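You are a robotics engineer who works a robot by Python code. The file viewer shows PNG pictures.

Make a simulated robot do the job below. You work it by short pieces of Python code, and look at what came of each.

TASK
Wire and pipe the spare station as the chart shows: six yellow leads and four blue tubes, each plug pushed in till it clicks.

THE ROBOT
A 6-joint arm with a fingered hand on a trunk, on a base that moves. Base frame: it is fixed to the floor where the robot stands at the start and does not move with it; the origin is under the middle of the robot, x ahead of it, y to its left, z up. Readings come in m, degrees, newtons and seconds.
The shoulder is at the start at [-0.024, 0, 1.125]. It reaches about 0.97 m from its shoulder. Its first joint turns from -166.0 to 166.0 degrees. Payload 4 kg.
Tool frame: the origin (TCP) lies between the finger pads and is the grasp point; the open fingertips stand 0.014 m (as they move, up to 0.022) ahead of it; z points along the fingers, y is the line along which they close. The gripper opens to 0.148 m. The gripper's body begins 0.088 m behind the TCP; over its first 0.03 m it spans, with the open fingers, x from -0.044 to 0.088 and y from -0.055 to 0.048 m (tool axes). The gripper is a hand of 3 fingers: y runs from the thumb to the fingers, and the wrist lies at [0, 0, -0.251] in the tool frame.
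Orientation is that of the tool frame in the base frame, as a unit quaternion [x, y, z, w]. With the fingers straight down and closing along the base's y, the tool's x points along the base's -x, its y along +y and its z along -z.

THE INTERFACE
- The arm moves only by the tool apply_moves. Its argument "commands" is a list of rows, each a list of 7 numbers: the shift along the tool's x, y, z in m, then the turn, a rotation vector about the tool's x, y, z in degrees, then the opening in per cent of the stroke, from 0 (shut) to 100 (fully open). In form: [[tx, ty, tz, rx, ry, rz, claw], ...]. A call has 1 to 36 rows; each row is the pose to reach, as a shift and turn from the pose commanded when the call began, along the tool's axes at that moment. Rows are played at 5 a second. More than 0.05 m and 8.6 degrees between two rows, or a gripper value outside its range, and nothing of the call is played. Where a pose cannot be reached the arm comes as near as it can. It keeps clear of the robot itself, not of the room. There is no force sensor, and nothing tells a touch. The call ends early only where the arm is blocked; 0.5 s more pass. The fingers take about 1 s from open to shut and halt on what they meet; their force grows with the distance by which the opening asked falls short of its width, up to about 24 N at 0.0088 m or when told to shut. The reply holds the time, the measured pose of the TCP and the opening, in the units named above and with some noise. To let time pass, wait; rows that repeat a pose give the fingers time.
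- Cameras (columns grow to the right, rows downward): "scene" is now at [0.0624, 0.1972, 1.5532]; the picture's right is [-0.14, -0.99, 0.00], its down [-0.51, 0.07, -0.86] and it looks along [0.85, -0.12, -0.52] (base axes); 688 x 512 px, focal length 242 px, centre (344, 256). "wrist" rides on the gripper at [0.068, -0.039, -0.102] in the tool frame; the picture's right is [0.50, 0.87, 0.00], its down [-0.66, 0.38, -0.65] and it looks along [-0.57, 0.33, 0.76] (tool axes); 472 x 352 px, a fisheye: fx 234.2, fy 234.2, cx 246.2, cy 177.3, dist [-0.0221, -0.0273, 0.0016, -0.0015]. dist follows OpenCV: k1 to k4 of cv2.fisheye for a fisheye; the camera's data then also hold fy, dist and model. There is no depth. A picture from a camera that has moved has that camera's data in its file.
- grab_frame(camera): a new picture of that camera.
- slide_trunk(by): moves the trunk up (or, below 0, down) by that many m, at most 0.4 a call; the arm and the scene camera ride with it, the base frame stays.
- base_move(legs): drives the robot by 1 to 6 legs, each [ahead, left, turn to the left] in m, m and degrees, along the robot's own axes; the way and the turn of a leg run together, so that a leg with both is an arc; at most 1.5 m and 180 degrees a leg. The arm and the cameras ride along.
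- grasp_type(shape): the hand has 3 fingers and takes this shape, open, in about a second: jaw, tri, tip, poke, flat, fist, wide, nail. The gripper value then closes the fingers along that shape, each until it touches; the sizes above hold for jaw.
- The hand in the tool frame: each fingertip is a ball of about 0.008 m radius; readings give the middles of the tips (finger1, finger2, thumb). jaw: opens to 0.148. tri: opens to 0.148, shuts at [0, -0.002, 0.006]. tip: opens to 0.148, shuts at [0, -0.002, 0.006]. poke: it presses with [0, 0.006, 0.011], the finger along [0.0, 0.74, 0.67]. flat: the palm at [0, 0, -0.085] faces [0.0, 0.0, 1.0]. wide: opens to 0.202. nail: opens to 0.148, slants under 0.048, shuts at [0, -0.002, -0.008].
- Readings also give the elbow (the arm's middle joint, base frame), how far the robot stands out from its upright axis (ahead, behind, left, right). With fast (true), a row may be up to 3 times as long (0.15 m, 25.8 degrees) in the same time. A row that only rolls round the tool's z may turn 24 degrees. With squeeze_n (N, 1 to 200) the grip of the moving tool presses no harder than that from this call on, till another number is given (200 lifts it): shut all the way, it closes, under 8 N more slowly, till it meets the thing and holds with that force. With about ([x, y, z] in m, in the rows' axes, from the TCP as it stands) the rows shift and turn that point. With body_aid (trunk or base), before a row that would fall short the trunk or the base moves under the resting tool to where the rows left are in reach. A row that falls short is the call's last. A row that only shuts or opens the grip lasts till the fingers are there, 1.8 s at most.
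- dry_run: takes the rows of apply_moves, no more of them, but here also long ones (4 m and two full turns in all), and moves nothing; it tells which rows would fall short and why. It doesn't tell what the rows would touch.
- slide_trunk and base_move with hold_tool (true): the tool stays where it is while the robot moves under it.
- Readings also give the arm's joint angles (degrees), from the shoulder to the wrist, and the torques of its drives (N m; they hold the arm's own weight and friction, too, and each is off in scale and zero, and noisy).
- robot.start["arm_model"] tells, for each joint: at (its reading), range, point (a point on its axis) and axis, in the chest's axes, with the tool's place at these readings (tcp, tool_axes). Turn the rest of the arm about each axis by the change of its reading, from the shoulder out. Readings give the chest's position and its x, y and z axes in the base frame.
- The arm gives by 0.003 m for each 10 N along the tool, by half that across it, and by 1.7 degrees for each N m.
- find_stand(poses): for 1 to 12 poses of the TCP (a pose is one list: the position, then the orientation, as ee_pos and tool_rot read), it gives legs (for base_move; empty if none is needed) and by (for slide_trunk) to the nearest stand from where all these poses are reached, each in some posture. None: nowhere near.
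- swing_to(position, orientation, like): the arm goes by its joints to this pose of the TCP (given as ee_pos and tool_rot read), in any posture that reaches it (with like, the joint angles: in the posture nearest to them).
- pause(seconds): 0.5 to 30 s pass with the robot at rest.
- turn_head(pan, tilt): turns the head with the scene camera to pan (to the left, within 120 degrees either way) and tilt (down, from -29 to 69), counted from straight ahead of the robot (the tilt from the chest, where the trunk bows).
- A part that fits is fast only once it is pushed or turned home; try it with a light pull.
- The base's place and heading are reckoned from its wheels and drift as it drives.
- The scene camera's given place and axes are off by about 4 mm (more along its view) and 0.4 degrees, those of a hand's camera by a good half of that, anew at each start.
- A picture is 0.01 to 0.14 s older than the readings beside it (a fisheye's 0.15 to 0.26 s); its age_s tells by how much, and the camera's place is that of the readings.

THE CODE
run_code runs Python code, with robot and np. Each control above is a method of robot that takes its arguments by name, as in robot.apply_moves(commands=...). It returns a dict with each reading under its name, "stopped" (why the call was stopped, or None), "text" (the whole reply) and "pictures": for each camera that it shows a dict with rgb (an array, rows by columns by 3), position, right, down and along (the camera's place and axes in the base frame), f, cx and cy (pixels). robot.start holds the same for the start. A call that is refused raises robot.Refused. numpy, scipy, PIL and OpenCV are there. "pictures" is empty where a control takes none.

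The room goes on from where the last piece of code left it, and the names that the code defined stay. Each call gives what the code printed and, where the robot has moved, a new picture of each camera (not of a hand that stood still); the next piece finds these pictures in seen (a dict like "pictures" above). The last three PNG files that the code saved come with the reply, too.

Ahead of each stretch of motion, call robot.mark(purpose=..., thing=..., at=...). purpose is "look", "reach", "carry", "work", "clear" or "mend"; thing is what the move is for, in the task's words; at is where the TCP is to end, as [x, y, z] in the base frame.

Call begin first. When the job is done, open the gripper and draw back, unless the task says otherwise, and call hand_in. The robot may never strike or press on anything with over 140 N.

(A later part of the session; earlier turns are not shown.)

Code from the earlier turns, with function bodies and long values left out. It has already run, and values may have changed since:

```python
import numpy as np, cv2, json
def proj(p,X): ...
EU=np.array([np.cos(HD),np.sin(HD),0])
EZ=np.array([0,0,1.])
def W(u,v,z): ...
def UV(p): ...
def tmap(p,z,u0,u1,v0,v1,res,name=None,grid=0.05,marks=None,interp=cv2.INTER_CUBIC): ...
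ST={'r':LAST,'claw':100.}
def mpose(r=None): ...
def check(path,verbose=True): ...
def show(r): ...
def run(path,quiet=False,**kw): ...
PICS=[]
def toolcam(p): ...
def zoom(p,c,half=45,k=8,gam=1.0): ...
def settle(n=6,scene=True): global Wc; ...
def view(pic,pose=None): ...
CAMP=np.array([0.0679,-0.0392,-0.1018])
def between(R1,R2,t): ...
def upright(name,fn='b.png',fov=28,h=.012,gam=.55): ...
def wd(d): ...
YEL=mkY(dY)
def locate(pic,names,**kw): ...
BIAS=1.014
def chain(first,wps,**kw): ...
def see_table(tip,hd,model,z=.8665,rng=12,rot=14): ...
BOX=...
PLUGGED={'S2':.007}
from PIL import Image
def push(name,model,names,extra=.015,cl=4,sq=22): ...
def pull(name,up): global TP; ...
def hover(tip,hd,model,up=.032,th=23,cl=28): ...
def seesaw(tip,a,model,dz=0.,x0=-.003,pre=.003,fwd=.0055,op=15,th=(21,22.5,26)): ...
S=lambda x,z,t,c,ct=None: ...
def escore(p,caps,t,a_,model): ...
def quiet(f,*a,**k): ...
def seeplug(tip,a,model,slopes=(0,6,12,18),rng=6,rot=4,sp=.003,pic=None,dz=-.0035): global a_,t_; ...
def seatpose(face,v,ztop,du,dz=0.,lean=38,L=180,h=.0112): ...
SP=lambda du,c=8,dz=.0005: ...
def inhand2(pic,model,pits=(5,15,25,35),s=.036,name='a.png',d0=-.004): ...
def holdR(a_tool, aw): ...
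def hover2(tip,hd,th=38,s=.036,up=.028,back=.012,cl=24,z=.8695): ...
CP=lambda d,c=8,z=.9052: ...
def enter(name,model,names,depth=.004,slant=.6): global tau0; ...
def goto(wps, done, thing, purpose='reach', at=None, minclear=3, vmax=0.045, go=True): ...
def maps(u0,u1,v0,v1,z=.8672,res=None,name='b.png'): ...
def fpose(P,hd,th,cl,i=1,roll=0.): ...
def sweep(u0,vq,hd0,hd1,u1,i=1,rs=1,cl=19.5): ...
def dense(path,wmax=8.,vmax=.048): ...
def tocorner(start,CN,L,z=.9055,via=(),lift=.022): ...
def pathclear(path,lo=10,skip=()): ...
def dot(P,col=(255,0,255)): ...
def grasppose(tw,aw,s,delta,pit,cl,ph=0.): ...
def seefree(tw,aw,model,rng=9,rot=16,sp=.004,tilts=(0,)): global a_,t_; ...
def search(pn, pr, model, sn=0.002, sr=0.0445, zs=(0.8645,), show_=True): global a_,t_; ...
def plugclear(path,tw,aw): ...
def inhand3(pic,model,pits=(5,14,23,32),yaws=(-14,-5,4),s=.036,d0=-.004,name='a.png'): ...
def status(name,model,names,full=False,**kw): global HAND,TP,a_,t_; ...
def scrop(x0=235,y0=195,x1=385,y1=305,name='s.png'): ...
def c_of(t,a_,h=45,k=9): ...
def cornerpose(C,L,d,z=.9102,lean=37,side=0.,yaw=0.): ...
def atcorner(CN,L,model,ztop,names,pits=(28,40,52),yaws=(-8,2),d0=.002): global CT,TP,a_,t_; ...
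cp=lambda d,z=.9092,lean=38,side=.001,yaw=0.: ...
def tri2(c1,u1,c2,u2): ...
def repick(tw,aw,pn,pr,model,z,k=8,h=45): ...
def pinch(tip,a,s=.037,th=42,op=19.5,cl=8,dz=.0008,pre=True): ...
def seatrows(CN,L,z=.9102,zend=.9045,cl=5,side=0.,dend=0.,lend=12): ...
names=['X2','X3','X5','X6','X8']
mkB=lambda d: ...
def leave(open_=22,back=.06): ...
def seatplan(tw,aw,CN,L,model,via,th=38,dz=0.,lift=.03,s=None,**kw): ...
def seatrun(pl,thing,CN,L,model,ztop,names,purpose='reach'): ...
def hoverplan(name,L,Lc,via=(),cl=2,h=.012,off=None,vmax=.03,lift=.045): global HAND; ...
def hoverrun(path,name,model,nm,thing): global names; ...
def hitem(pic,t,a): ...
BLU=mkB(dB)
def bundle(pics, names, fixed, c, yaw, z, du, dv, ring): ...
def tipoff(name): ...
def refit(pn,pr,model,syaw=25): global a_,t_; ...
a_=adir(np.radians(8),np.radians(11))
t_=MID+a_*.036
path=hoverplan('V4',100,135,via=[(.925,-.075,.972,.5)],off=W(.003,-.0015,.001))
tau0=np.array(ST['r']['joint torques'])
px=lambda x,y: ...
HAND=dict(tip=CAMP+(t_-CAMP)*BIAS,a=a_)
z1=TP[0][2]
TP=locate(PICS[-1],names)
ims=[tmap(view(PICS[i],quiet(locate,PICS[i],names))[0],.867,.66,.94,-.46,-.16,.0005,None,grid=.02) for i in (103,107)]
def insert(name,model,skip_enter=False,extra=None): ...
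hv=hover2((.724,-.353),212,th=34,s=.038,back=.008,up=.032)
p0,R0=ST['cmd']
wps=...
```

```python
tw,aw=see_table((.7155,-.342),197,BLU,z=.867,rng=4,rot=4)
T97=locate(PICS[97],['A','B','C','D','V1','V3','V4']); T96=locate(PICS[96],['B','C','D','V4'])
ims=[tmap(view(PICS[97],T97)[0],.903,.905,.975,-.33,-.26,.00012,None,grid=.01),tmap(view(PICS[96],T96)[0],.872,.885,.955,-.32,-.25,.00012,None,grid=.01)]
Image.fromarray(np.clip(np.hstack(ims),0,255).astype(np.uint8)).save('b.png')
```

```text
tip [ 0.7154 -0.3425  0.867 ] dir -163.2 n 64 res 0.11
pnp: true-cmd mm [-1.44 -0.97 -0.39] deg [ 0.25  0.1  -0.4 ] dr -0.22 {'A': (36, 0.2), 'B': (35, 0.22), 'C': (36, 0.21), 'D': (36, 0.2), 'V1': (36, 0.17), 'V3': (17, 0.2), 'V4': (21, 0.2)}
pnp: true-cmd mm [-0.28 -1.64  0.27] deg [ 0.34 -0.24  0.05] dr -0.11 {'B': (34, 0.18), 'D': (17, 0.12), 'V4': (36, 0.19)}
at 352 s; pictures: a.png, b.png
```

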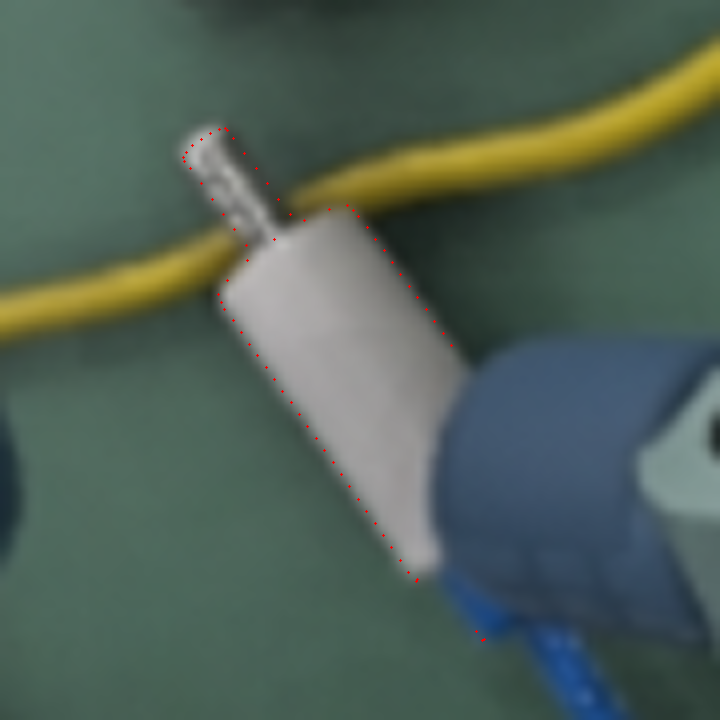

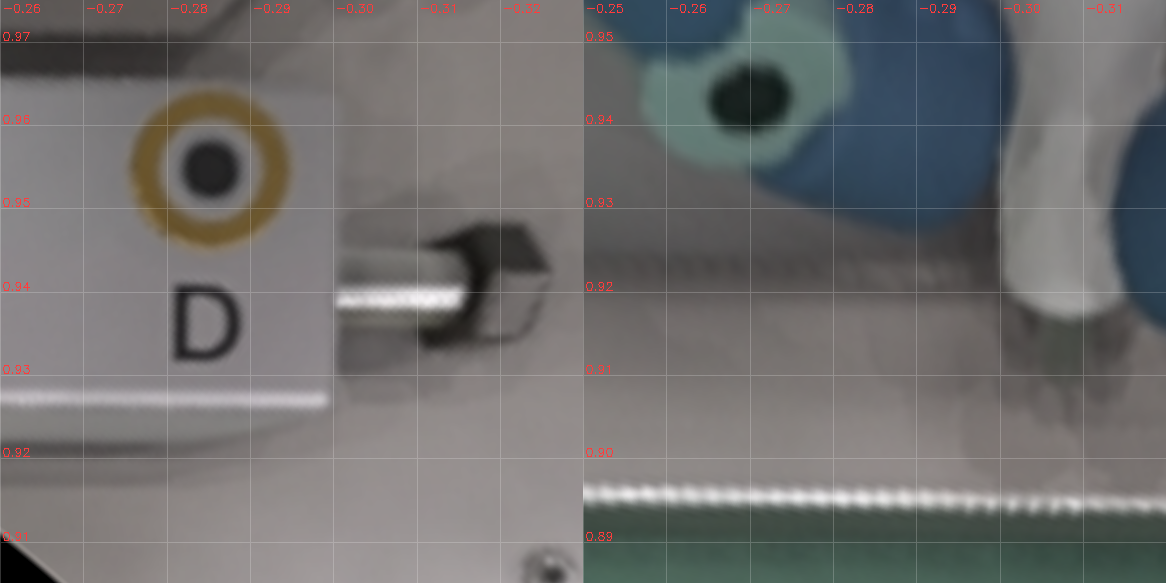

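```python
T106=quiet(locate,PICS[106],['V1','V3','V4','X8'])
tmap(view(PICS[106],T106)[0],.9035,.90,.97,-.11,-.04,.00012,'c.png',grid=.01)
BOX['cyl']=(.9255,.966,-.3005,-.2135,.85,.9028); BOX['cyl2']=(.9875,1.028,-.301,-.214,.85,.9028)
CC=(.9252,-.2996)
def seatplan(tw,aw,CN,L,model,via,th=38,dz=0.,lift=.03,s=None,**kw):
    blue=model is BLU; s=s or (.038 if blue else .0365)
    down,grip=pinch(tw,aw,s=s,th=th); pre,touch,slip=seatrows(CN,L,z=.9102+(.0012 if blue else 0)+dz,zend=.9045+(.001 if blue else 0)+dz,**kw)
    pz,Rz,c=grip; Rs=pre[0][1]; n=len(via)
    wps=[(pz+EZ*lift,Rz,8)]+[(W(*v[:3]),between(Rz,Rs,v[3]),8) for v in via]+[(pre[0][0]+EZ*.016+wd(L)*.012,between(Rz,Rs,.93),8)]+pre
    carry=chain([grip],wps,vmax=.04,wmax=8,smooth=.014)+touch
    qs,es=check(down+carry+slip); cs=pathclear(down+carry+slip,lo=10.5); n=len(down)
    print('down',cs[:n+1]); print('carry',min(cs[n+2:-len(slip)-3])); print('slip',cs[-len(slip):])
    assert es.max()<.002
    return down,carry,slip
def seatrun(pl,thing,CN,L,model,ztop,names,purpose='reach'):
    down,carry,slip=pl
    robot.mark(purpose=purpose,thing=thing,at=[float(x) for x in carry[0][0]]); r0=run(down,quiet=True,squeeze_n=1)
    robot.mark(purpose="carry",thing=thing+", seating it in the fingers on the way",at=[float(x) for x in slip[-1][0]])
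    r1=run(carry,quiet=True,squeeze_n=5); r2=run(slip,quiet=True,squeeze_n=2); settle(4,True)
    for r in (r0,r1,r2): print(r['time_s'],r['fingertips'],r['joint torques'])
    show(ST['r']); atcorner(CN,L,model,ztop,names,pits=(3,13,23,33),yaws=(-18,-6,6,18),d0=-.007)
pl=seatplan(tw,aw,CC,225,BLU,[(.80,-.335,.935,.45)],th=36,dz=.0005)
seatrun(pl,'right plug of the tube for V4-B',CC,225,BLU,.903,['B','C','D','V3'])
```

```text
rows 32 max err 0.0 end q [ 34.  46.  74.  20.  54. -90.] min [  27.   37.   74.  -27.   53. -125.] max [ 46.  50.  87.  56.  73. -34.] max step [2. 3. 3. 8. 5. 9.]
down [(28.6, 'table', 'f1'), (23.5, 'table', 'f1'), (18.0, 'table', 'f1'), (9.8, 'table', 'f1'), (5.2, 'table', 'f0'), (1.7, 'table', 'f0'), (-0.9, 'table', 'f0'), (0.2, 'table', 'f0')]
carry (18.8, 'rod', 'f1')
slip [(7.3, 'rod', 'f1'), (6.0, 'cyl', 'f1'), (3.7, 'rod', 'f1'), (1.2, 'rod', 'f1'), (1.1, 'rod', 'f1'), (1.0, 'rod', 'f1'), (0.9, 'rod', 'f1'), (0.8, 'cyl', 'f1')]
pic 109 cam in tool(meas) [ 0.0684 -0.0383 -0.1014] (cmd) [ 0.069  -0.0382 -0.1029]
cam [ 0.1   1.4   1.7   0.04 -0.24  0.02] read [-0.3   0.2   1.8  -0.1  -0.14  0.02] fk [ 0.6   0.5   0.8  -0.05 -0.27 -0.09]
354.1 [[0.0159, 0.0088, 0.0067], [-0.017, 0.0091, 0.0063], [0.0, -0.0202, 0.0059]] [1.8, -24.09, 0.15, -6.47, -0.17, 0.52, 0.04]
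358.5 [[0.0125, 0.0047, 0.0052], [-0.0123, 0.0061, 0.0046], [0.0001, -0.011, 0.0042]] [-0.48, -25.85, -0.05, -8.19, 0.66, 0.88, 0.1]
360.7 [[0.0133, 0.0051, 0.0046], [-0.013, 0.0072, 0.0056], [0.0, -0.015, 0.0062]] [0.3, -26.03, 0.11, -9.39, 0.32, -0.1, 0.07]
t 361.3 stopped None uvz [ 0.9191 -0.3052  0.9104] off mm [-0.3  0.2  1.8] deg [-0.1  -0.14  0.02] gap 0.0151
  tips [[0.0133, 0.0051, 0.0046], [-0.013, 0.0072, 0.0056], [-0.0003, -0.0152, 0.0052]] 
  q [33.7, 45.5, 0.0, 74.0, 20.2, 53.2, -90.5] tau [1.39, -25.52, 0.01, -9.46, 0.36, -0.04, 0.05] chest [0.314, 0.1151, 1.1286]
[5.5, 5.48, 4.82, 4.82, 4.68]
in hand: tip [-1.  -9.5 37.2] yaw,pitch [-0.3 14.9] pinch s 35.0 side -0.4 delta -7.0 n 85 res 0.17
pnp: true-cmd mm [-0.89 -1.53  0.07] deg [ 0.42 -0.41 -0.11] dr -0.18 {'B': (35, 0.26), 'D': (20, 0.16), 'V3': (36, 0.25)}
tip [ 0.9196 -0.3086  0.8685] dir [-0.03 -0.03 -1.  ] apex at s 34.9, axis out 8.9 side 2.3 nut side 2.4 out 9.9
at 361 s; pictures: scene, wrist, c.png, a.png, b.png
```

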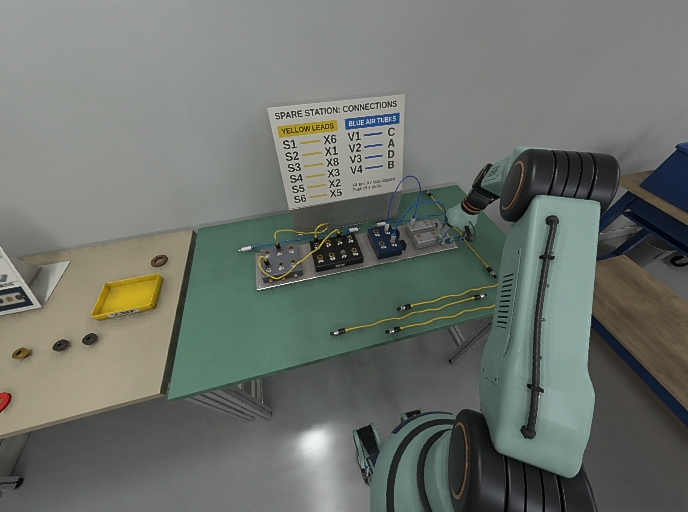

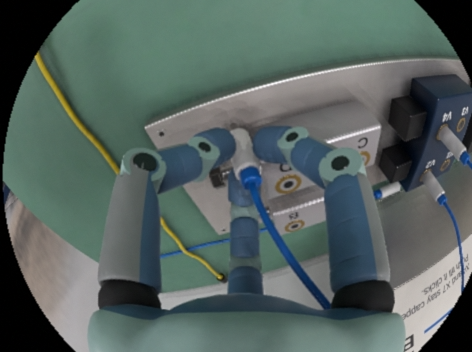

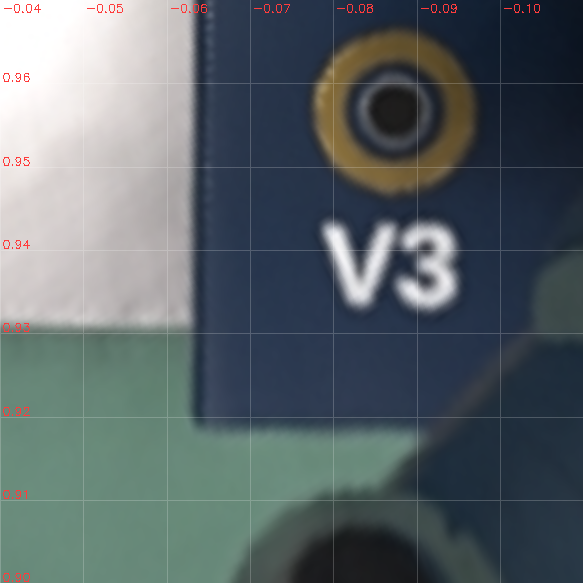

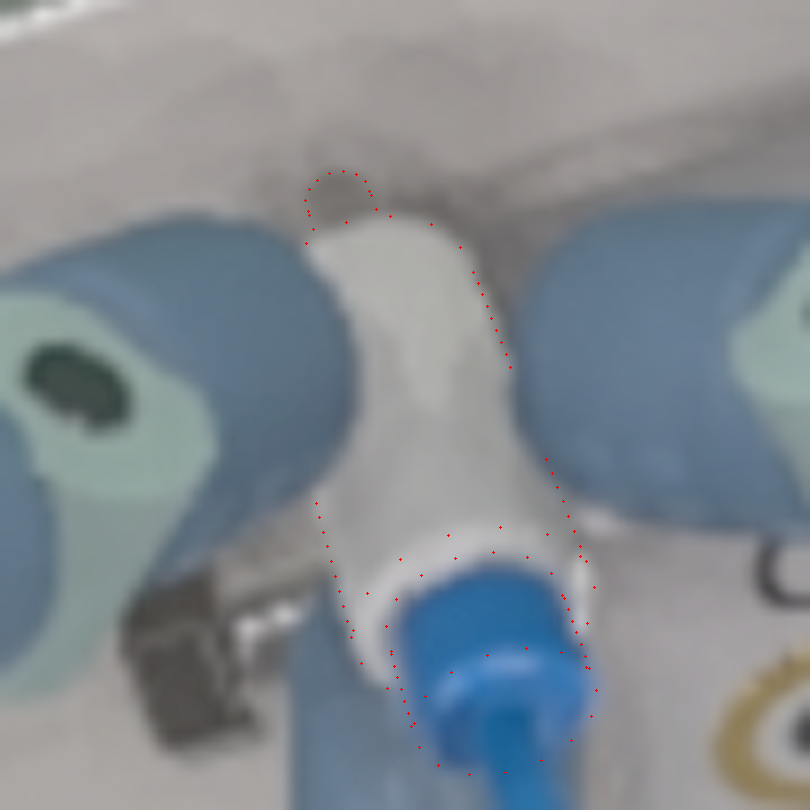

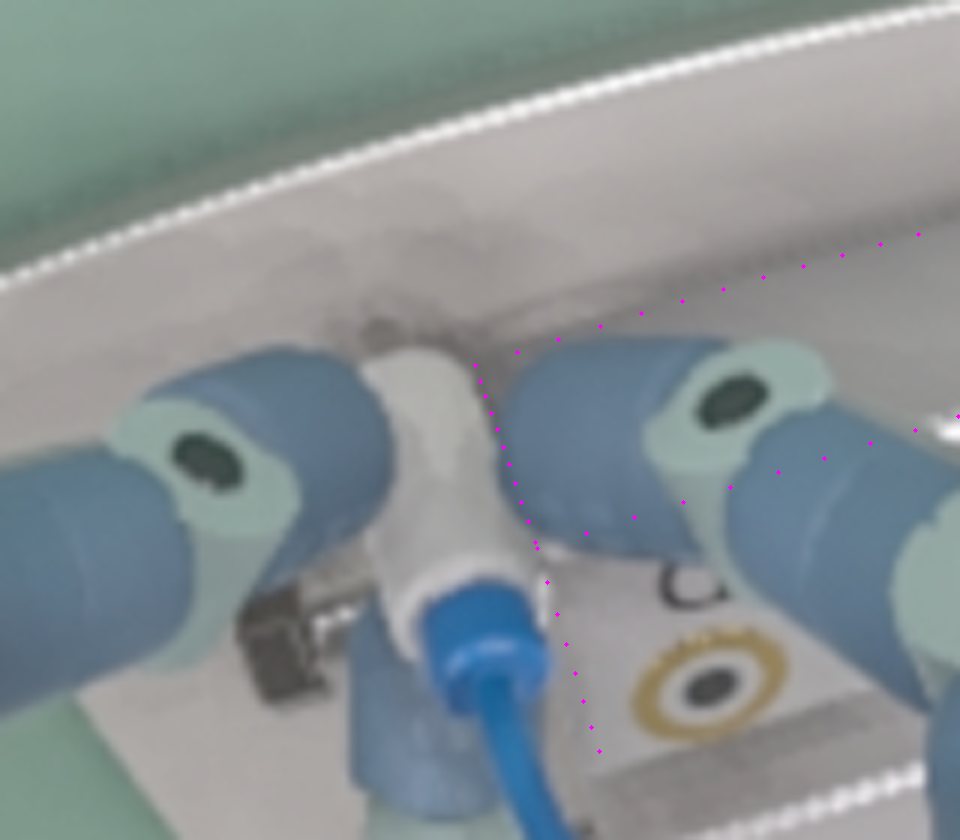

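```python
CV=(.9165,-.0625); BOX['V']=(.9183,1.041,-.149,-.0632,.85,.9035)
def hoverrun(path,name,model,nm,thing):
    global names
    names=nm
    robot.mark(purpose="carry",thing=thing,at=[float(x) for x in path[-1][0]])
    run(path,quiet=True,squeeze_n=15); settle(4,True); show(ST['r'])
    status(name,model,names,full=True,pits=(2,12,22,32),yaws=(-16,-5,5,16),d0=-.007); upright(name)
path=hoverplan('B',275,225,via=[(.94,-.305,.975,.4)],off=W(0,-.002,0))
hoverrun(path,'B',BLU,['B','C','D'],'right plug of the tube for V4-B'); scrop(340,160,500,290,name='c.png')
```

```text
rows 12 max err 0.0202 end q [  27.   68.   19.   13.   92. -123.] min [  27.   43.   19.   13.   54. -123.] max [ 34.  68.  74.  20.  93. -90.] max step [ 1.  8. 16.  1.  9.  6.]
clear (33.1, 'A', 'f1') hover (33.1, 'A', 'f1') seated [(11.5, 'cyl2', 'f2'), (31.2, 'A', 'f1'), (34.1, 'cyl', 'f0'), (42.1, 'plate', 'f2')]
nose [[0.918, -0.307, 0.884], [0.926, -0.307, 0.922], [0.95, -0.302, 0.935], [0.99, -0.291, 0.934], [1.016, -0.284, 0.923]]
Traceback (most recent call last):
  File "code214", line 8, in <module>
    path=hoverplan('B',275,225,via=[(.94,-.305,.975,.4)],off=W(0,-.002,0))
  File "code192", line 11, in hoverplan
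    assert es.max()<.002
           ^^^^^^^^^^^^^
AssertionError
at 361 s; pictures: none, as the robot has not moved
```

```python
path=hoverplan('B',243,225,via=[(.94,-.305,.972,.4)],off=W(0,-.002,0))
hoverrun(path,'B',BLU,['B','C','D'],'right plug of the tube for V4-B'); scrop(340,160,500,290,name='c.png')
```

```text
rows 10 max err 0.0 end q [ 28.  63.  30.  16.  82. -94.] min [ 28.  43.  29.  16.  54. -94.] max [ 34.  63.  74.  20.  82. -90.] max step [ 2.  6. 12.  1.  6.  2.]
clear (25.1, 'A', 'f0') hover (25.1, 'A', 'f0') seated [(11.3, 'cyl2', 'f2'), (21.3, 'A', 'f0'), (38.0, 'cyl', 'f2'), (42.1, 'plate', 'f2')]
nose [[0.918, -0.307, 0.883], [0.932, -0.306, 0.926], [0.983, -0.293, 0.933], [1.016, -0.284, 0.923]]
pic 110 cam in tool(meas) [ 0.0672 -0.0393 -0.1016] (cmd) [ 0.0683 -0.0371 -0.102 ]
cam [ 0.7   1.7   0.8  -0.05 -0.08 -0.15] read [ 0.1   1.9   0.9  -0.12 -0.04 -0.17] fk [ 0.5   1.2  -0.6  -0.07 -0.15 -0.23]
t 364.2 stopped None uvz [ 1.0165 -0.2828  0.9554] off mm [0.1 1.9 0.9] deg [-0.12 -0.04 -0.17] gap 0.0155
  tips [[0.0125, 0.0036, 0.0032], [-0.0112, 0.0048, 0.0049], [0.0001, -0.0136, 0.004]] 
  q [28.1, 62.6, 0.0, 30.6, 15.7, 80.7, -93.5] tau [1.86, -29.77, 0.06, -9.53, 0.2, -0.01, 0.05] chest [0.314, 0.1152, 1.1286]
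pnp: true-cmd mm [-1.05 -1.62 -0.52] deg [ 0.14 -0.11 -0.24] dr -0.13 {'B': (34, 0.16), 'C': (36, 0.34), 'D': (36, 0.22)}
[5.25, 4.79, 4.79, 4.77, 4.64]
in hand: tip [  5.9 -13.2  35.4] yaw,pitch [ 9.  19.6] pinch s 35.8 side 0.0 delta -5.9 n 73 res 0.32
tip-socket mm [-8.23 -2.3  11.84] dir [-0.202 -0.041 -0.979]
at 364 s; pictures: scene, wrist, a.png, b.png, c.png
```

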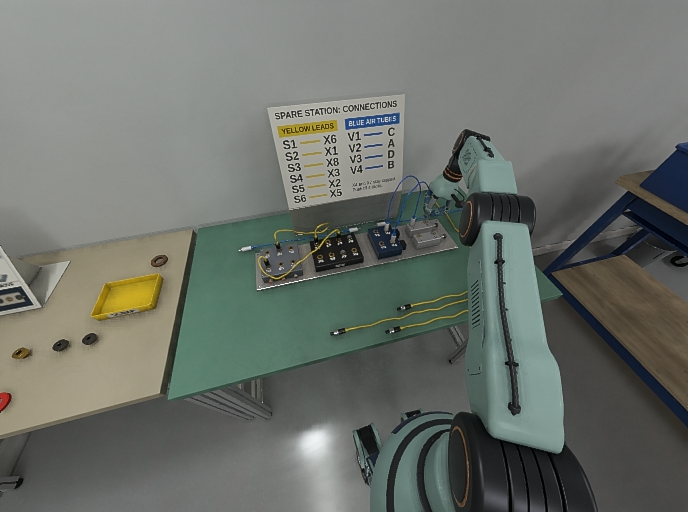

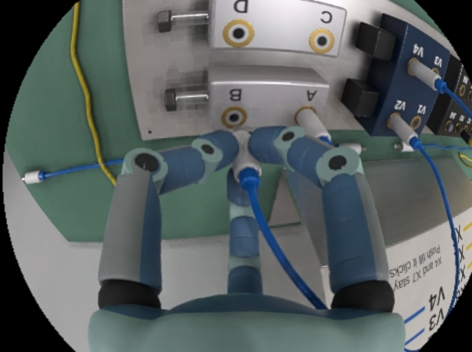

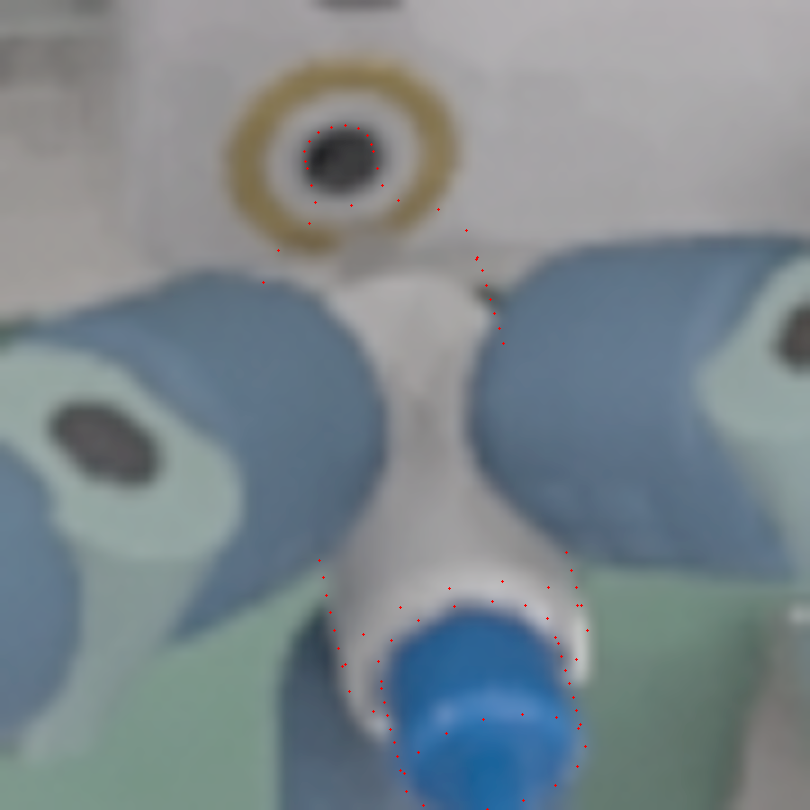

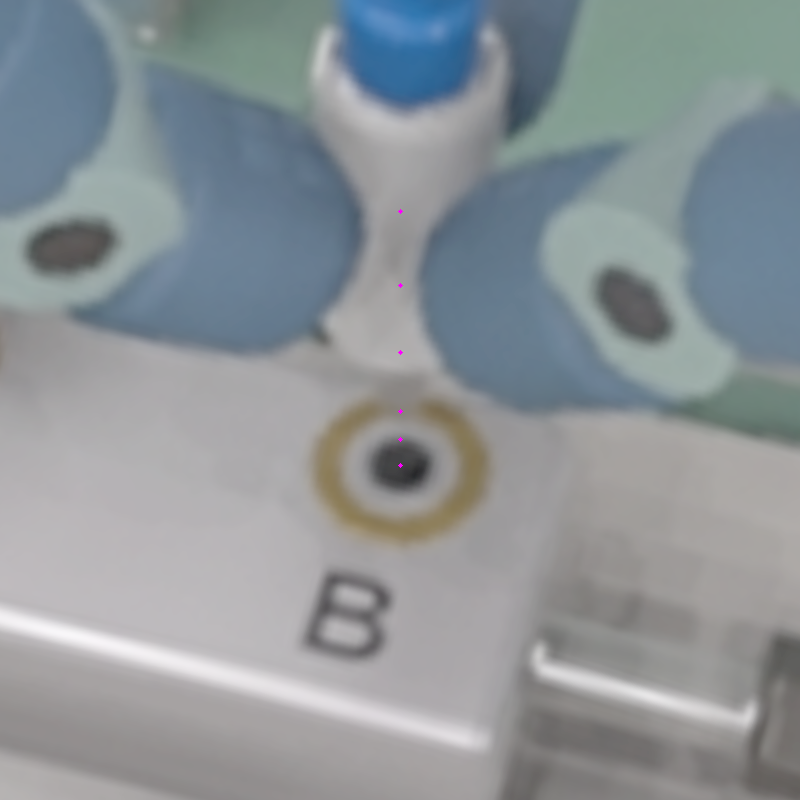

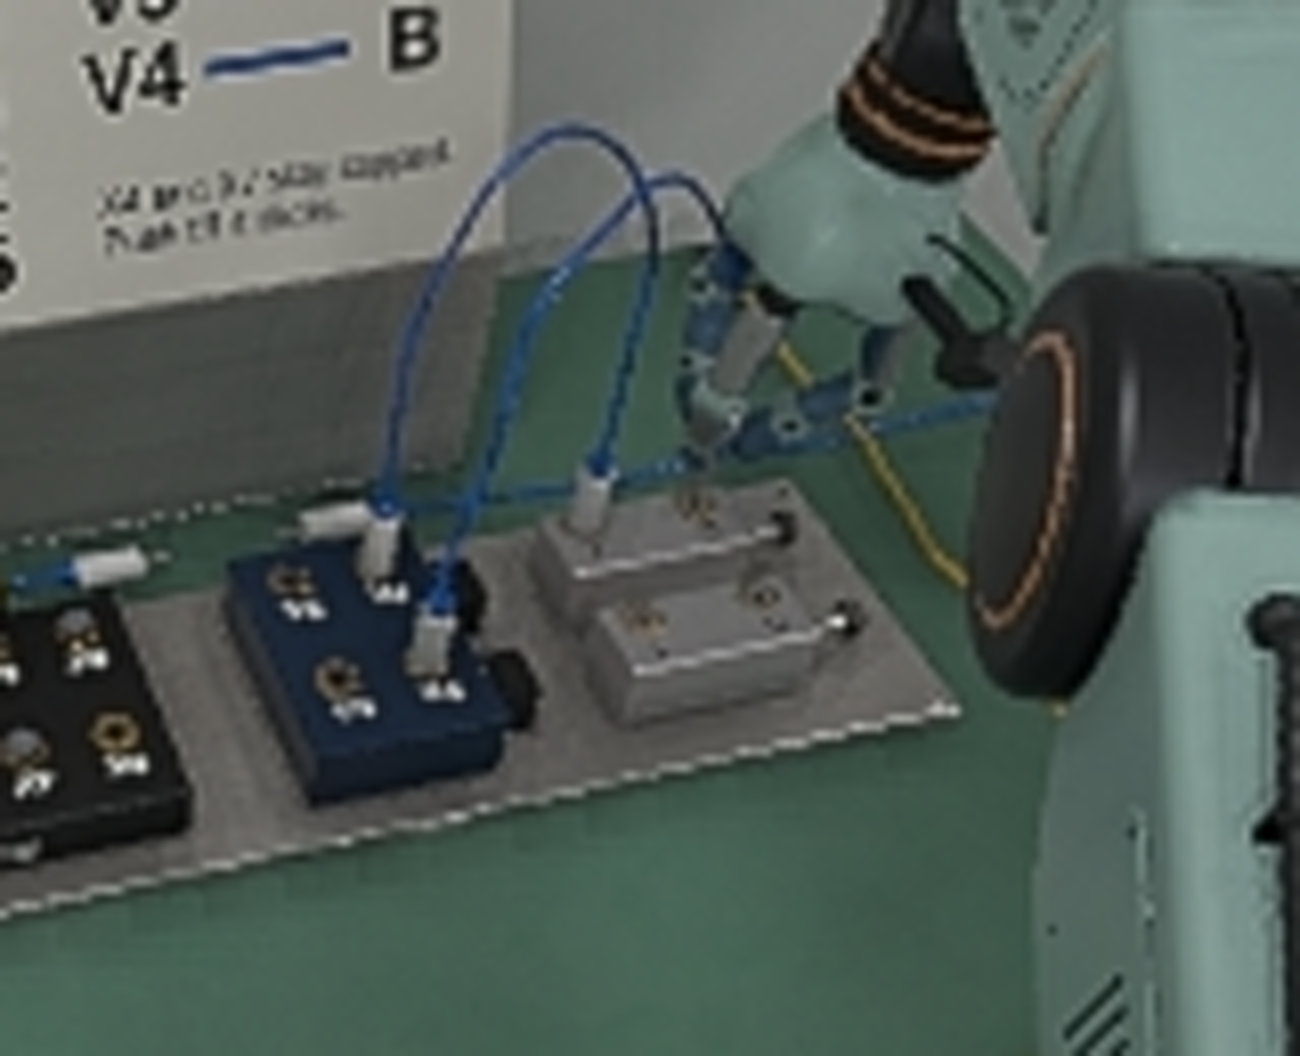

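```python
def px(x,y):
    p=toolcam(PICS[-1]['W']); _,xa,ya=zoom(p,proj(p,t_-a_*.025),45,9,.6); return (xa+x/9-.5,ya+y/9-.5)
def fix(name,pn,pr,model):
    global HAND
    refit(px(*pn),px(*pr),model); HAND=dict(tip=CAMP+(t_-CAMP)*BIAS,a=a_); print('tip-socket',np.round(tipoff(name),2),np.round(UV(TP[1]@a_),2))
fix('B',(374,258),(490,762),BLU)
```

```text
s 32.3 side -0.1 delta -5.7 yaw -0.9 pitch 9.7 tip dists [13.2 13.1 11.9] s of tips [33.2 31.3 29.3]
in hand: tip [-1.2 -6.7 35.5] yaw,pitch [-1.4 10.1] pinch s 32.9 side -0.7 delta -5.2 n 68 res 0.26
s 32.9 side -0.7 delta -5.2 yaw -1.4 pitch 10.1 tip dists [13.6 12.3 12.3] s of tips [33.9 31.9 29.9]
tip-socket [ 1.13  0.19 13.11] [ 0.03  0.02 -1.  ]
at 364 s; pictures: a.png
```

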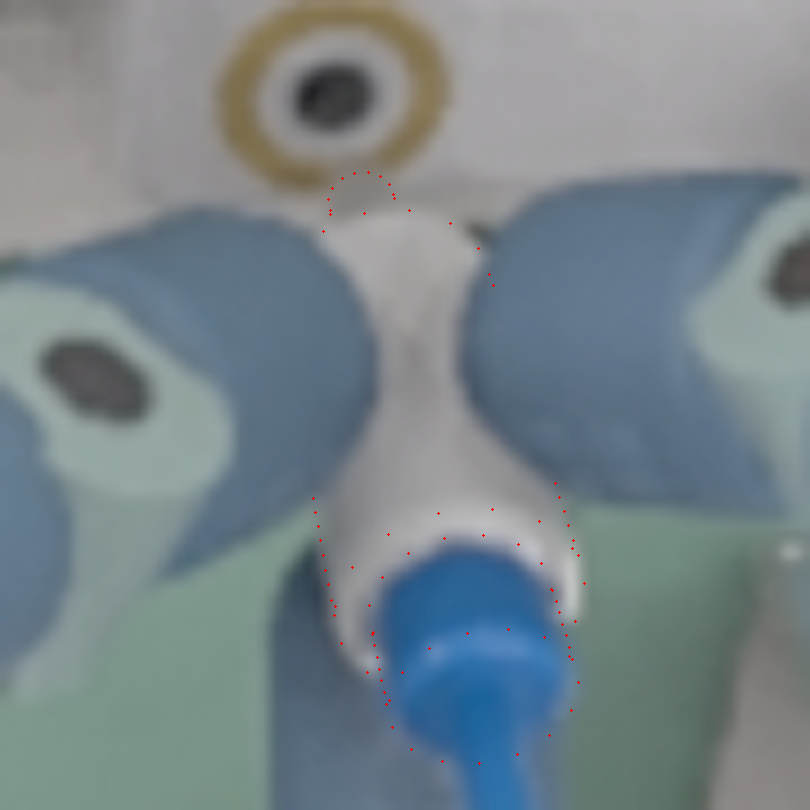

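```python
insert('B',BLU)
```

```text
pic 111 cam in tool(meas) [ 0.069  -0.0383 -0.1023] (cmd) [ 0.0691 -0.0378 -0.1044]
cam [-0.1   1.1   3.3   0.01 -0.27 -0.16] read [ 0.2   0.2   2.4   0.07 -0.14 -0.03] fk [ 0.    0.5   0.9   0.12 -0.2  -0.13]
t 365.9 stopped None uvz [ 1.0168 -0.2838  0.9399] off mm [0.2 0.2 2.4] deg [ 0.07 -0.14 -0.03] gap 0.0154
  tips [[0.0116, 0.0045, 0.004], [-0.0112, 0.0048, 0.0049], [0.0001, -0.0136, 0.004]] 
  q [27.4, 65.8, 0.0, 26.3, 13.7, 82.7, -92.1] tau [1.65, -26.35, -0.06, -8.31, 0.07, -0.15, 0.02] chest [0.3137, 0.1152, 1.1286]
pnp: true-cmd mm [-0.94 -2.49  1.01] deg [ 0.45 -0.03 -0.24] dr -0.07 {'B': (17, 0.32), 'C': (36, 0.24), 'D': (36, 0.18)}
in hand: tip [-0.9 -6.2 35.7] yaw,pitch [-0.5  9.5] pinch s 32.6 side -0.7 delta -5.5 n 72 res 0.27
tip-socket mm [ 0.05 -0.04 -2.54] dir [-0.01   0.021 -1.   ]
F 5.2
pic 112 cam in tool(meas) [ 0.0685 -0.0377 -0.1023] (cmd) [ 0.0705 -0.0376 -0.1117]
cam [-1.1   0.6  10.9  -0.09 -0.6  -0.14] read [-1.3  -0.8  10.1  -0.11 -0.56 -0.07] fk [-1.80e+00  4.00e-01  1.06e+01 -1.00e-02 -5.20e-01 -1.40e-01]
t 367.8 stopped None uvz [ 1.0153 -0.2849  0.9278] off mm [-1.3 -0.8 10.1] deg [-0.11 -0.56 -0.07] gap 0.0172
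  tips [[0.0111, 0.0051, 0.004], [-0.011, 0.0057, 0.0045], [-0.0002, -0.0121, 0.0032]] 
  q [27.4, 66.0, 0.0, 28.0, 13.8, 80.6, -92.6] tau [-0.25, -15.71, -0.14, -2.44, -0.18, -0.93, 0.02] chest [0.3111, 0.1153, 1.1303]
pnp: true-cmd mm [-2.05 -2.99  9.4 ] deg [ 0.11 -0.31 -0.33] dr -0.11 {'B': (8, 0.12), 'C': (36, 0.19), 'D': (36, 0.19)}
in hand: tip [-1.2 -5.2 34.5] yaw,pitch [-0.6 10.2] pinch s 31.7 side -0.8 delta -5.1 n 69 res 0.29
tip-socket mm [ -0.18  -0.25 -12.62] dir [-0.009  0.003 -1.   ]
F 21.5
pic 113 cam in tool(meas) [ 0.0689 -0.0387 -0.1018] (cmd) [ 0.0686 -0.0393 -0.0995]
cam [-0.7   0.5  -2.4   0.11  0.12 -0.18] read [ 0.1  -0.5  -2.4   0.01  0.02 -0.14] fk [ 0.    0.1  -1.3   0.08 -0.02 -0.14]
t 369.1 stopped None uvz [ 1.0167 -0.2845  0.9302] off mm [ 0.1 -0.5 -2.4] deg [ 0.01  0.02 -0.14] gap 0.0166
  tips [[0.0102, 0.0043, 0.0037], [-0.0114, 0.0051, 0.0034], [0.0001, -0.0116, 0.003]] 
  q [27.3, 66.2, 0.0, 26.9, 13.6, 81.8, -92.2] tau [0.39, -34.61, -0.28, -13.88, 0.77, -0.47, 0.04] chest [0.3142, 0.1146, 1.1308]
pnp: true-cmd mm [-1.34 -2.51 -3.68] deg [ 0.34  0.32 -0.31] dr -0.06 {'B': (10, 0.32), 'C': (36, 0.18), 'D': (36, 0.17)}
F -7.4
==> pulled: hand rose 1.8 mm
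at 369 s; pictures: scene, wrist, a.png, b.png
```

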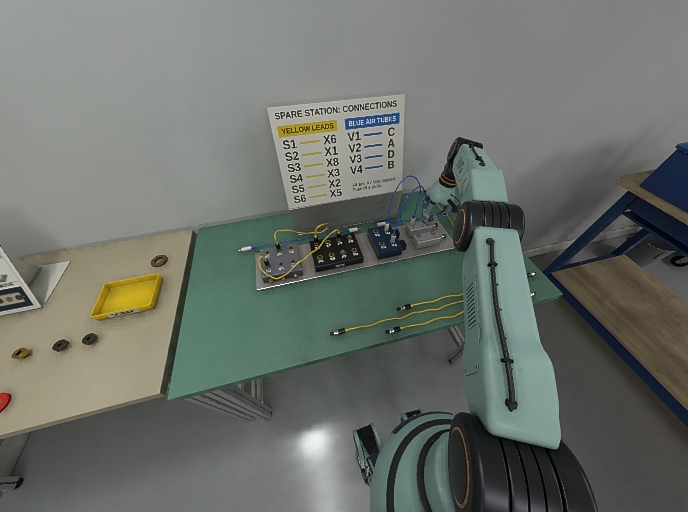

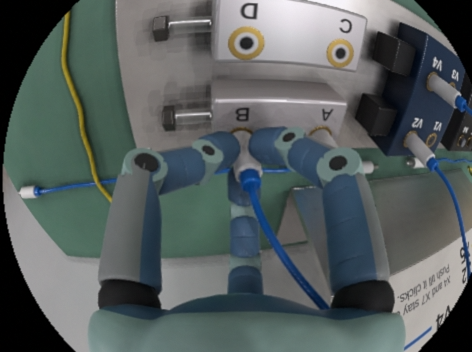

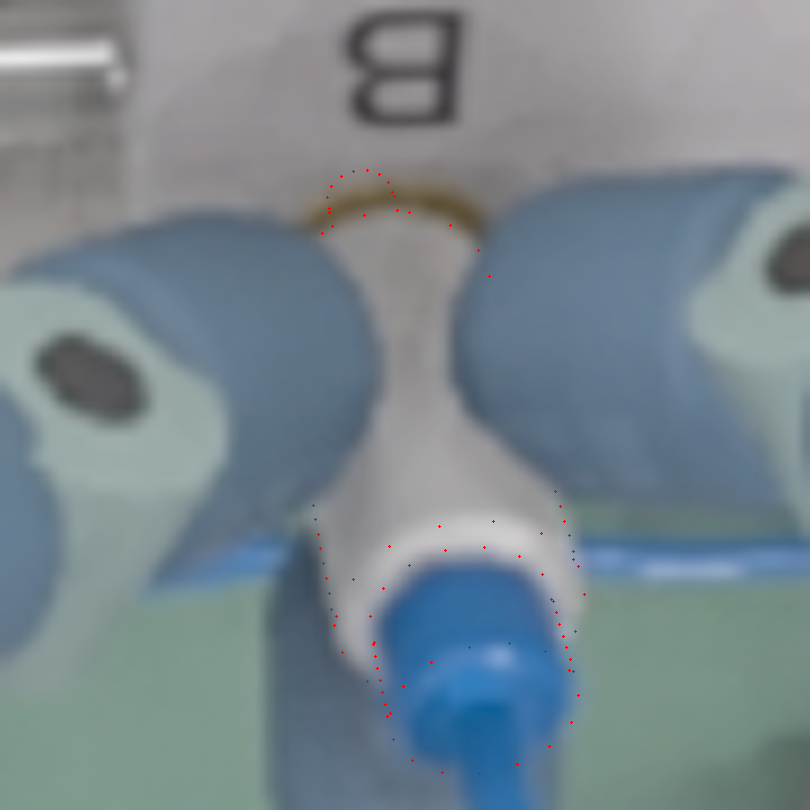

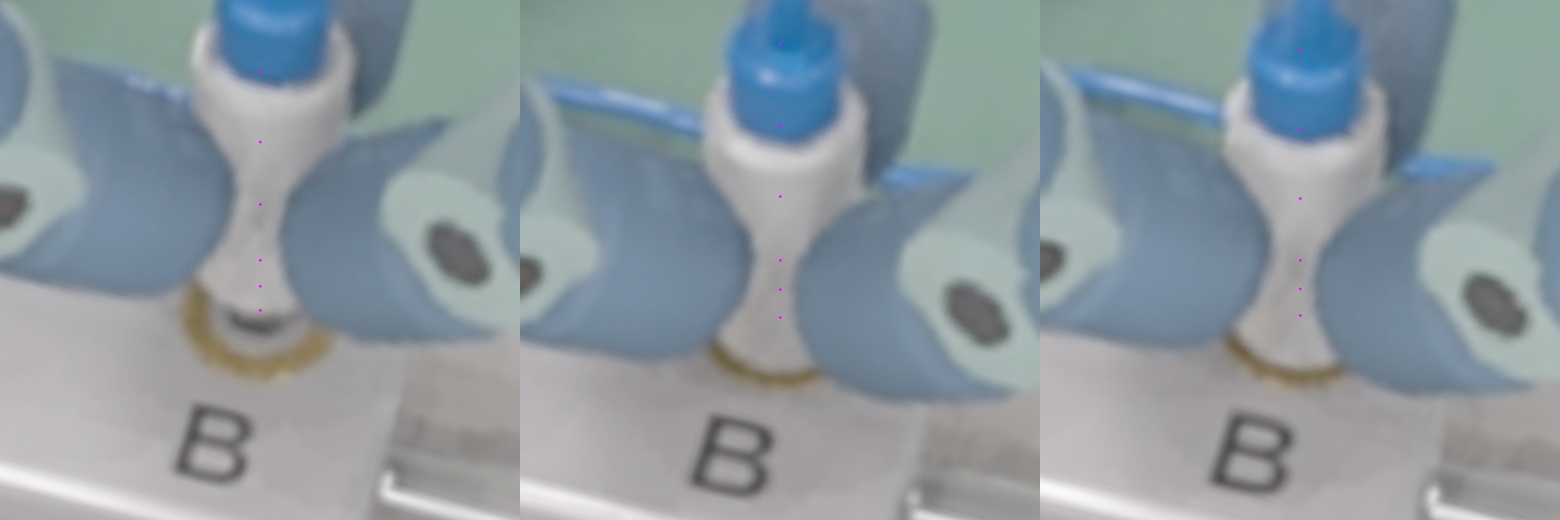

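```python
hv=hover2((.729,-.557),271,th=38,s=.0365)
p0,R0=ST['cmd']
wps=[(W(.965,-.33,1.01),between(R0,hv[1],.15),24),(W(.82,-.45,.99),between(R0,hv[1],.7),24),(hv[0]+EZ*.03,hv[1],24),hv]
goto(wps,'tube V4-B','right plug of the lead for S3-X8')
tw,aw=see_table((.729,-.557),271,YEL,z=.867,rng=14); scrop(240,160,500,330,name='c.png')
```

```text
rows 15 max err 0.0 end q [ 45.  38. 103. -76.  22. -65.] min [  27.   34.   18.  -76.   22. -106.] max [ 45.  66. 103.  14.  90. -65.] max step [ 2. 10. 16. 18.  8. 14.]
clear [(0.1, 'B', 'f2'), (7.3, 'B', 'f2'), (10.5, 'B', 'f2'), (25.5, 'B', 'f1')] (26.8, 'table', 'f0')
pic 114 cam in tool(meas) [ 0.0672 -0.0388 -0.1037] (cmd) [ 0.0675 -0.0377 -0.1041]
cam [ 0.5   2.6   1.   -0.02 -0.07  0.09] read [-0.    1.2  -0.3   0.   -0.12  0.14] fk [ 1.    1.4   2.3   0.01 -0.14  0.15]
t 373.9 stopped None uvz [ 0.7282 -0.5111  0.9073] off mm [-0.   1.2 -0.3] deg [ 0.   -0.12  0.14] gap 0.0353
  tips [[0.0219, 0.0122, 0.0056], [-0.0217, 0.0126, 0.0065], [0.0005, -0.0245, 0.0055]] 
  q [44.5, 37.8, 0.0, 103.0, -75.5, 21.5, -65.0] tau [2.02, -22.01, -0.08, -7.32, -0.14, 0.42, -0.02] chest [0.3139, 0.1149, 1.1308]
tip [ 0.726  -0.5493  0.867 ] dir -89.3 n 83 res 0.19
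at 374 s; pictures: scene, wrist, a.png, c.png
```

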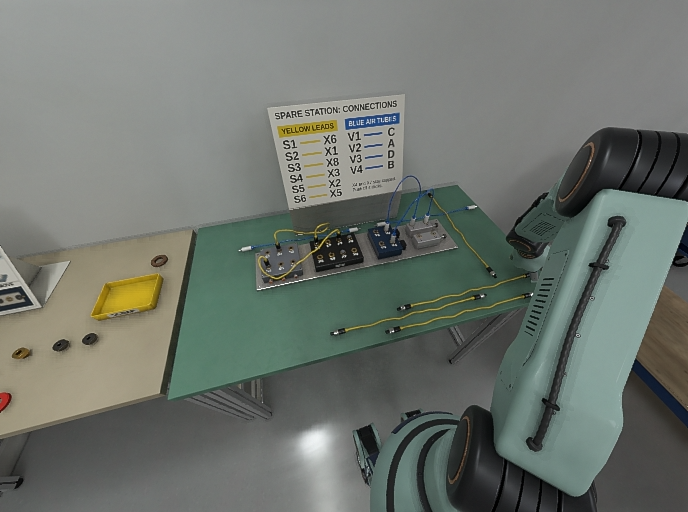

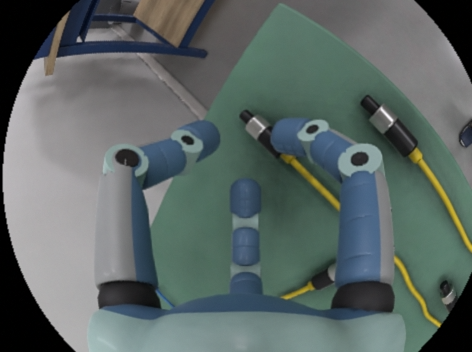

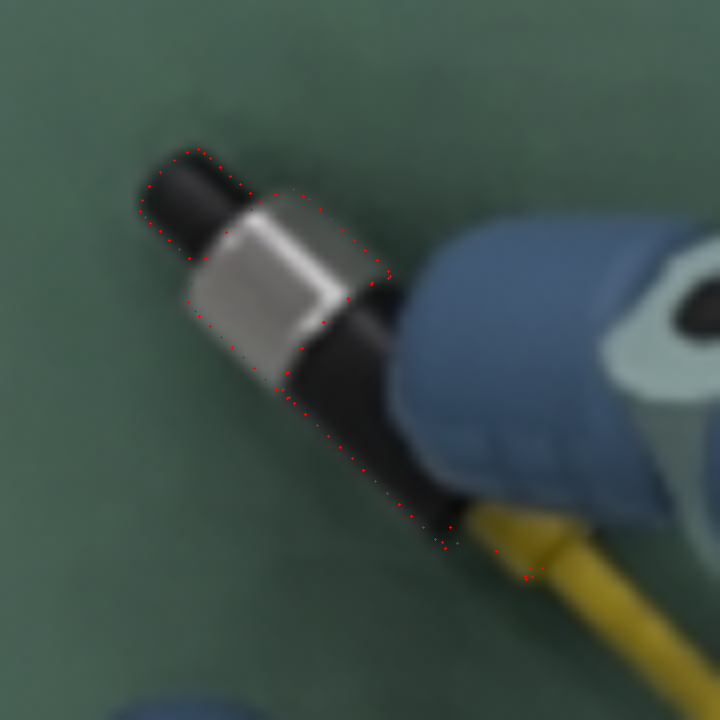

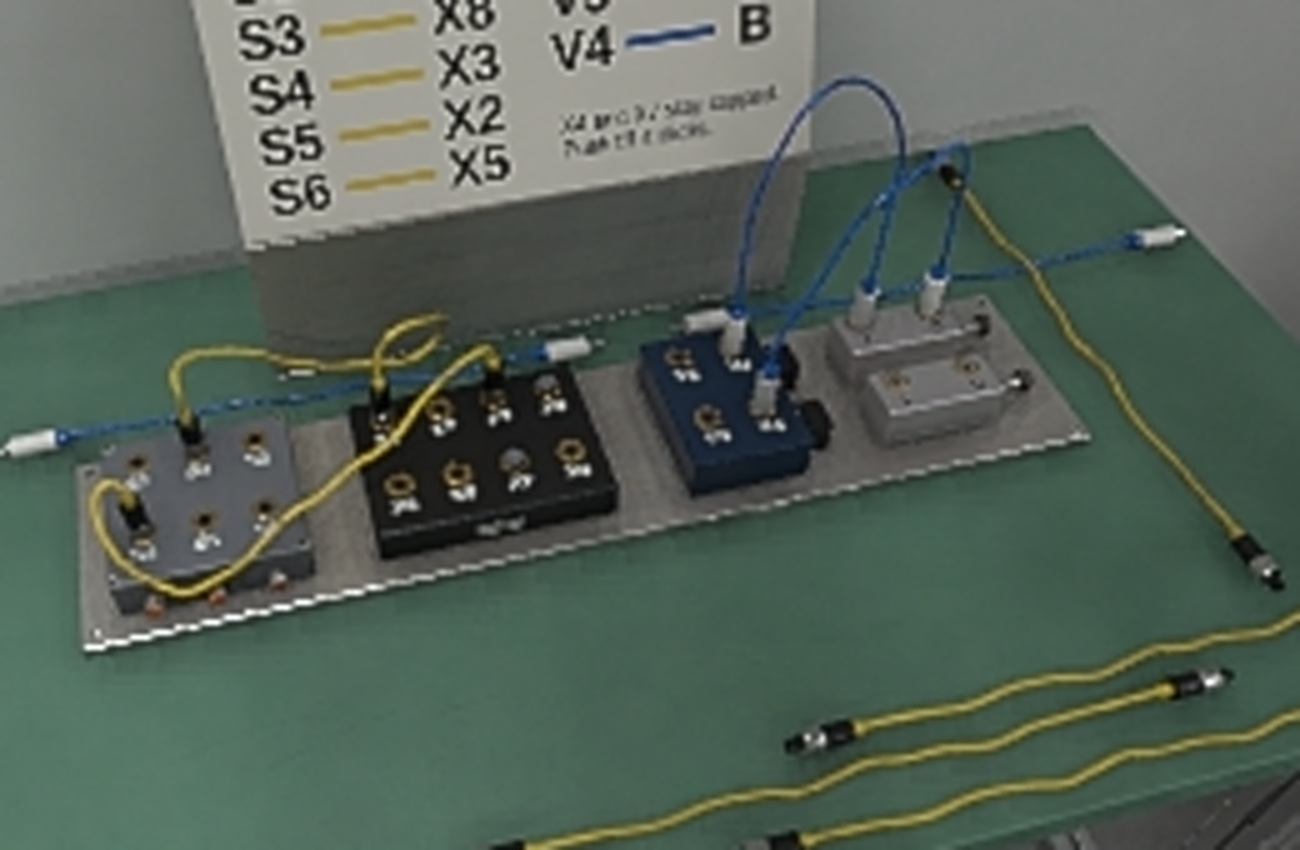

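```python
pl=seatplan(tw,aw,CC,225,YEL,[(.76,-.47,.95,.25),(.84,-.39,.96,.65)],th=38,dz=.0005)
seatrun(pl,'right plug of the lead for S3-X8',CC,225,YEL,.903,['C','D','V3']); scrop(320,190,540,340,name='c.png')
```

```text
rows 30 max err 0.0 end q [ 34.  46.  74.  20.  53. -91.] min [  34.   34.   74.  -83.   21. -125.] max [ 47.  50. 103.  56.  63. -57.] max step [ 2.  3.  3. 25.  6. 20.]
down [(14.0, 'table', 'f0'), (5.1, 'table', 'f0'), (1.6, 'table', 'f0'), (-1.0, 'table', 'f0'), (0.2, 'table', 'f0')]
carry (18.0, 'rod', 'f1')
slip [(6.1, 'rod', 'f1'), (5.0, 'rod', 'f1'), (2.6, 'rod', 'f1'), (0.2, 'rod', 'f1'), (0.1, 'rod', 'f1'), (0.0, 'rod', 'f1'), (-0.1, 'rod', 'f1'), (-0.2, 'rod', 'f1')]
pic 115 cam in tool(meas) [ 0.0698 -0.0382 -0.1028] (cmd) [ 0.0698 -0.0379 -0.1028]
cam [-0.7   1.8   1.2  -0.11  0.04 -0.07] read [ 0.4  -0.1   0.3  -0.09 -0.13 -0.09] fk [ 0.9   0.3   2.7  -0.13 -0.12 -0.17]
375.2 [[0.0163, 0.0088, 0.0063], [-0.0173, 0.0089, 0.0055], [-0.0001, -0.0191, 0.0058]] [2.22, -21.22, 0.0, -6.07, -0.14, 0.26, 0.09]
379.9 [[0.0108, 0.005, 0.0049], [-0.0144, 0.0059, 0.0049], [0.0002, -0.0119, 0.0027]] [0.51, -25.15, -0.37, -7.85, 0.61, 0.8, 0.0]
382.1 [[0.0125, 0.0049, 0.0058], [-0.0136, 0.0071, 0.0067], [0.0, -0.0151, 0.0061]] [0.96, -25.56, 0.02, -8.96, 0.36, 0.08, 0.01]
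t 382.6 stopped None uvz [ 0.9197 -0.3055  0.9079] off mm [ 0.4 -0.1  0.3] deg [-0.09 -0.13 -0.09] gap 0.0145
  tips [[0.0125, 0.0049, 0.0058], [-0.0136, 0.0071, 0.0067], [0.0, -0.0151, 0.0061]] 
  q [33.6, 45.7, 0.0, 73.8, 20.0, 53.2, -90.2] tau [1.17, -25.51, 0.02, -9.03, 0.33, 0.12, 0.07] chest [0.3139, 0.1148, 1.1308]
[5.84, 5.82, 5.81, 5.6, 5.48]
in hand: tip [-8.1 -8.7 35.6] yaw,pitch [-10.1  14.6] pinch s 33.0 side -1.2 delta -6.8 n 84 res 0.27
pnp: true-cmd mm [-1.11 -1.52  0.45] deg [ 0.16  0.02 -0.45] dr -0.11 {'D': (19, 0.17), 'V3': (35, 0.19)}
tip [ 0.9245 -0.3136  0.8696] dir [ 0.09 -0.15 -0.98] apex at s 35.0, axis out 8.9 side 3.3 nut side 7.6 out 9.9
at 383 s; pictures: scene, wrist, a.png, b.png, c.png
```

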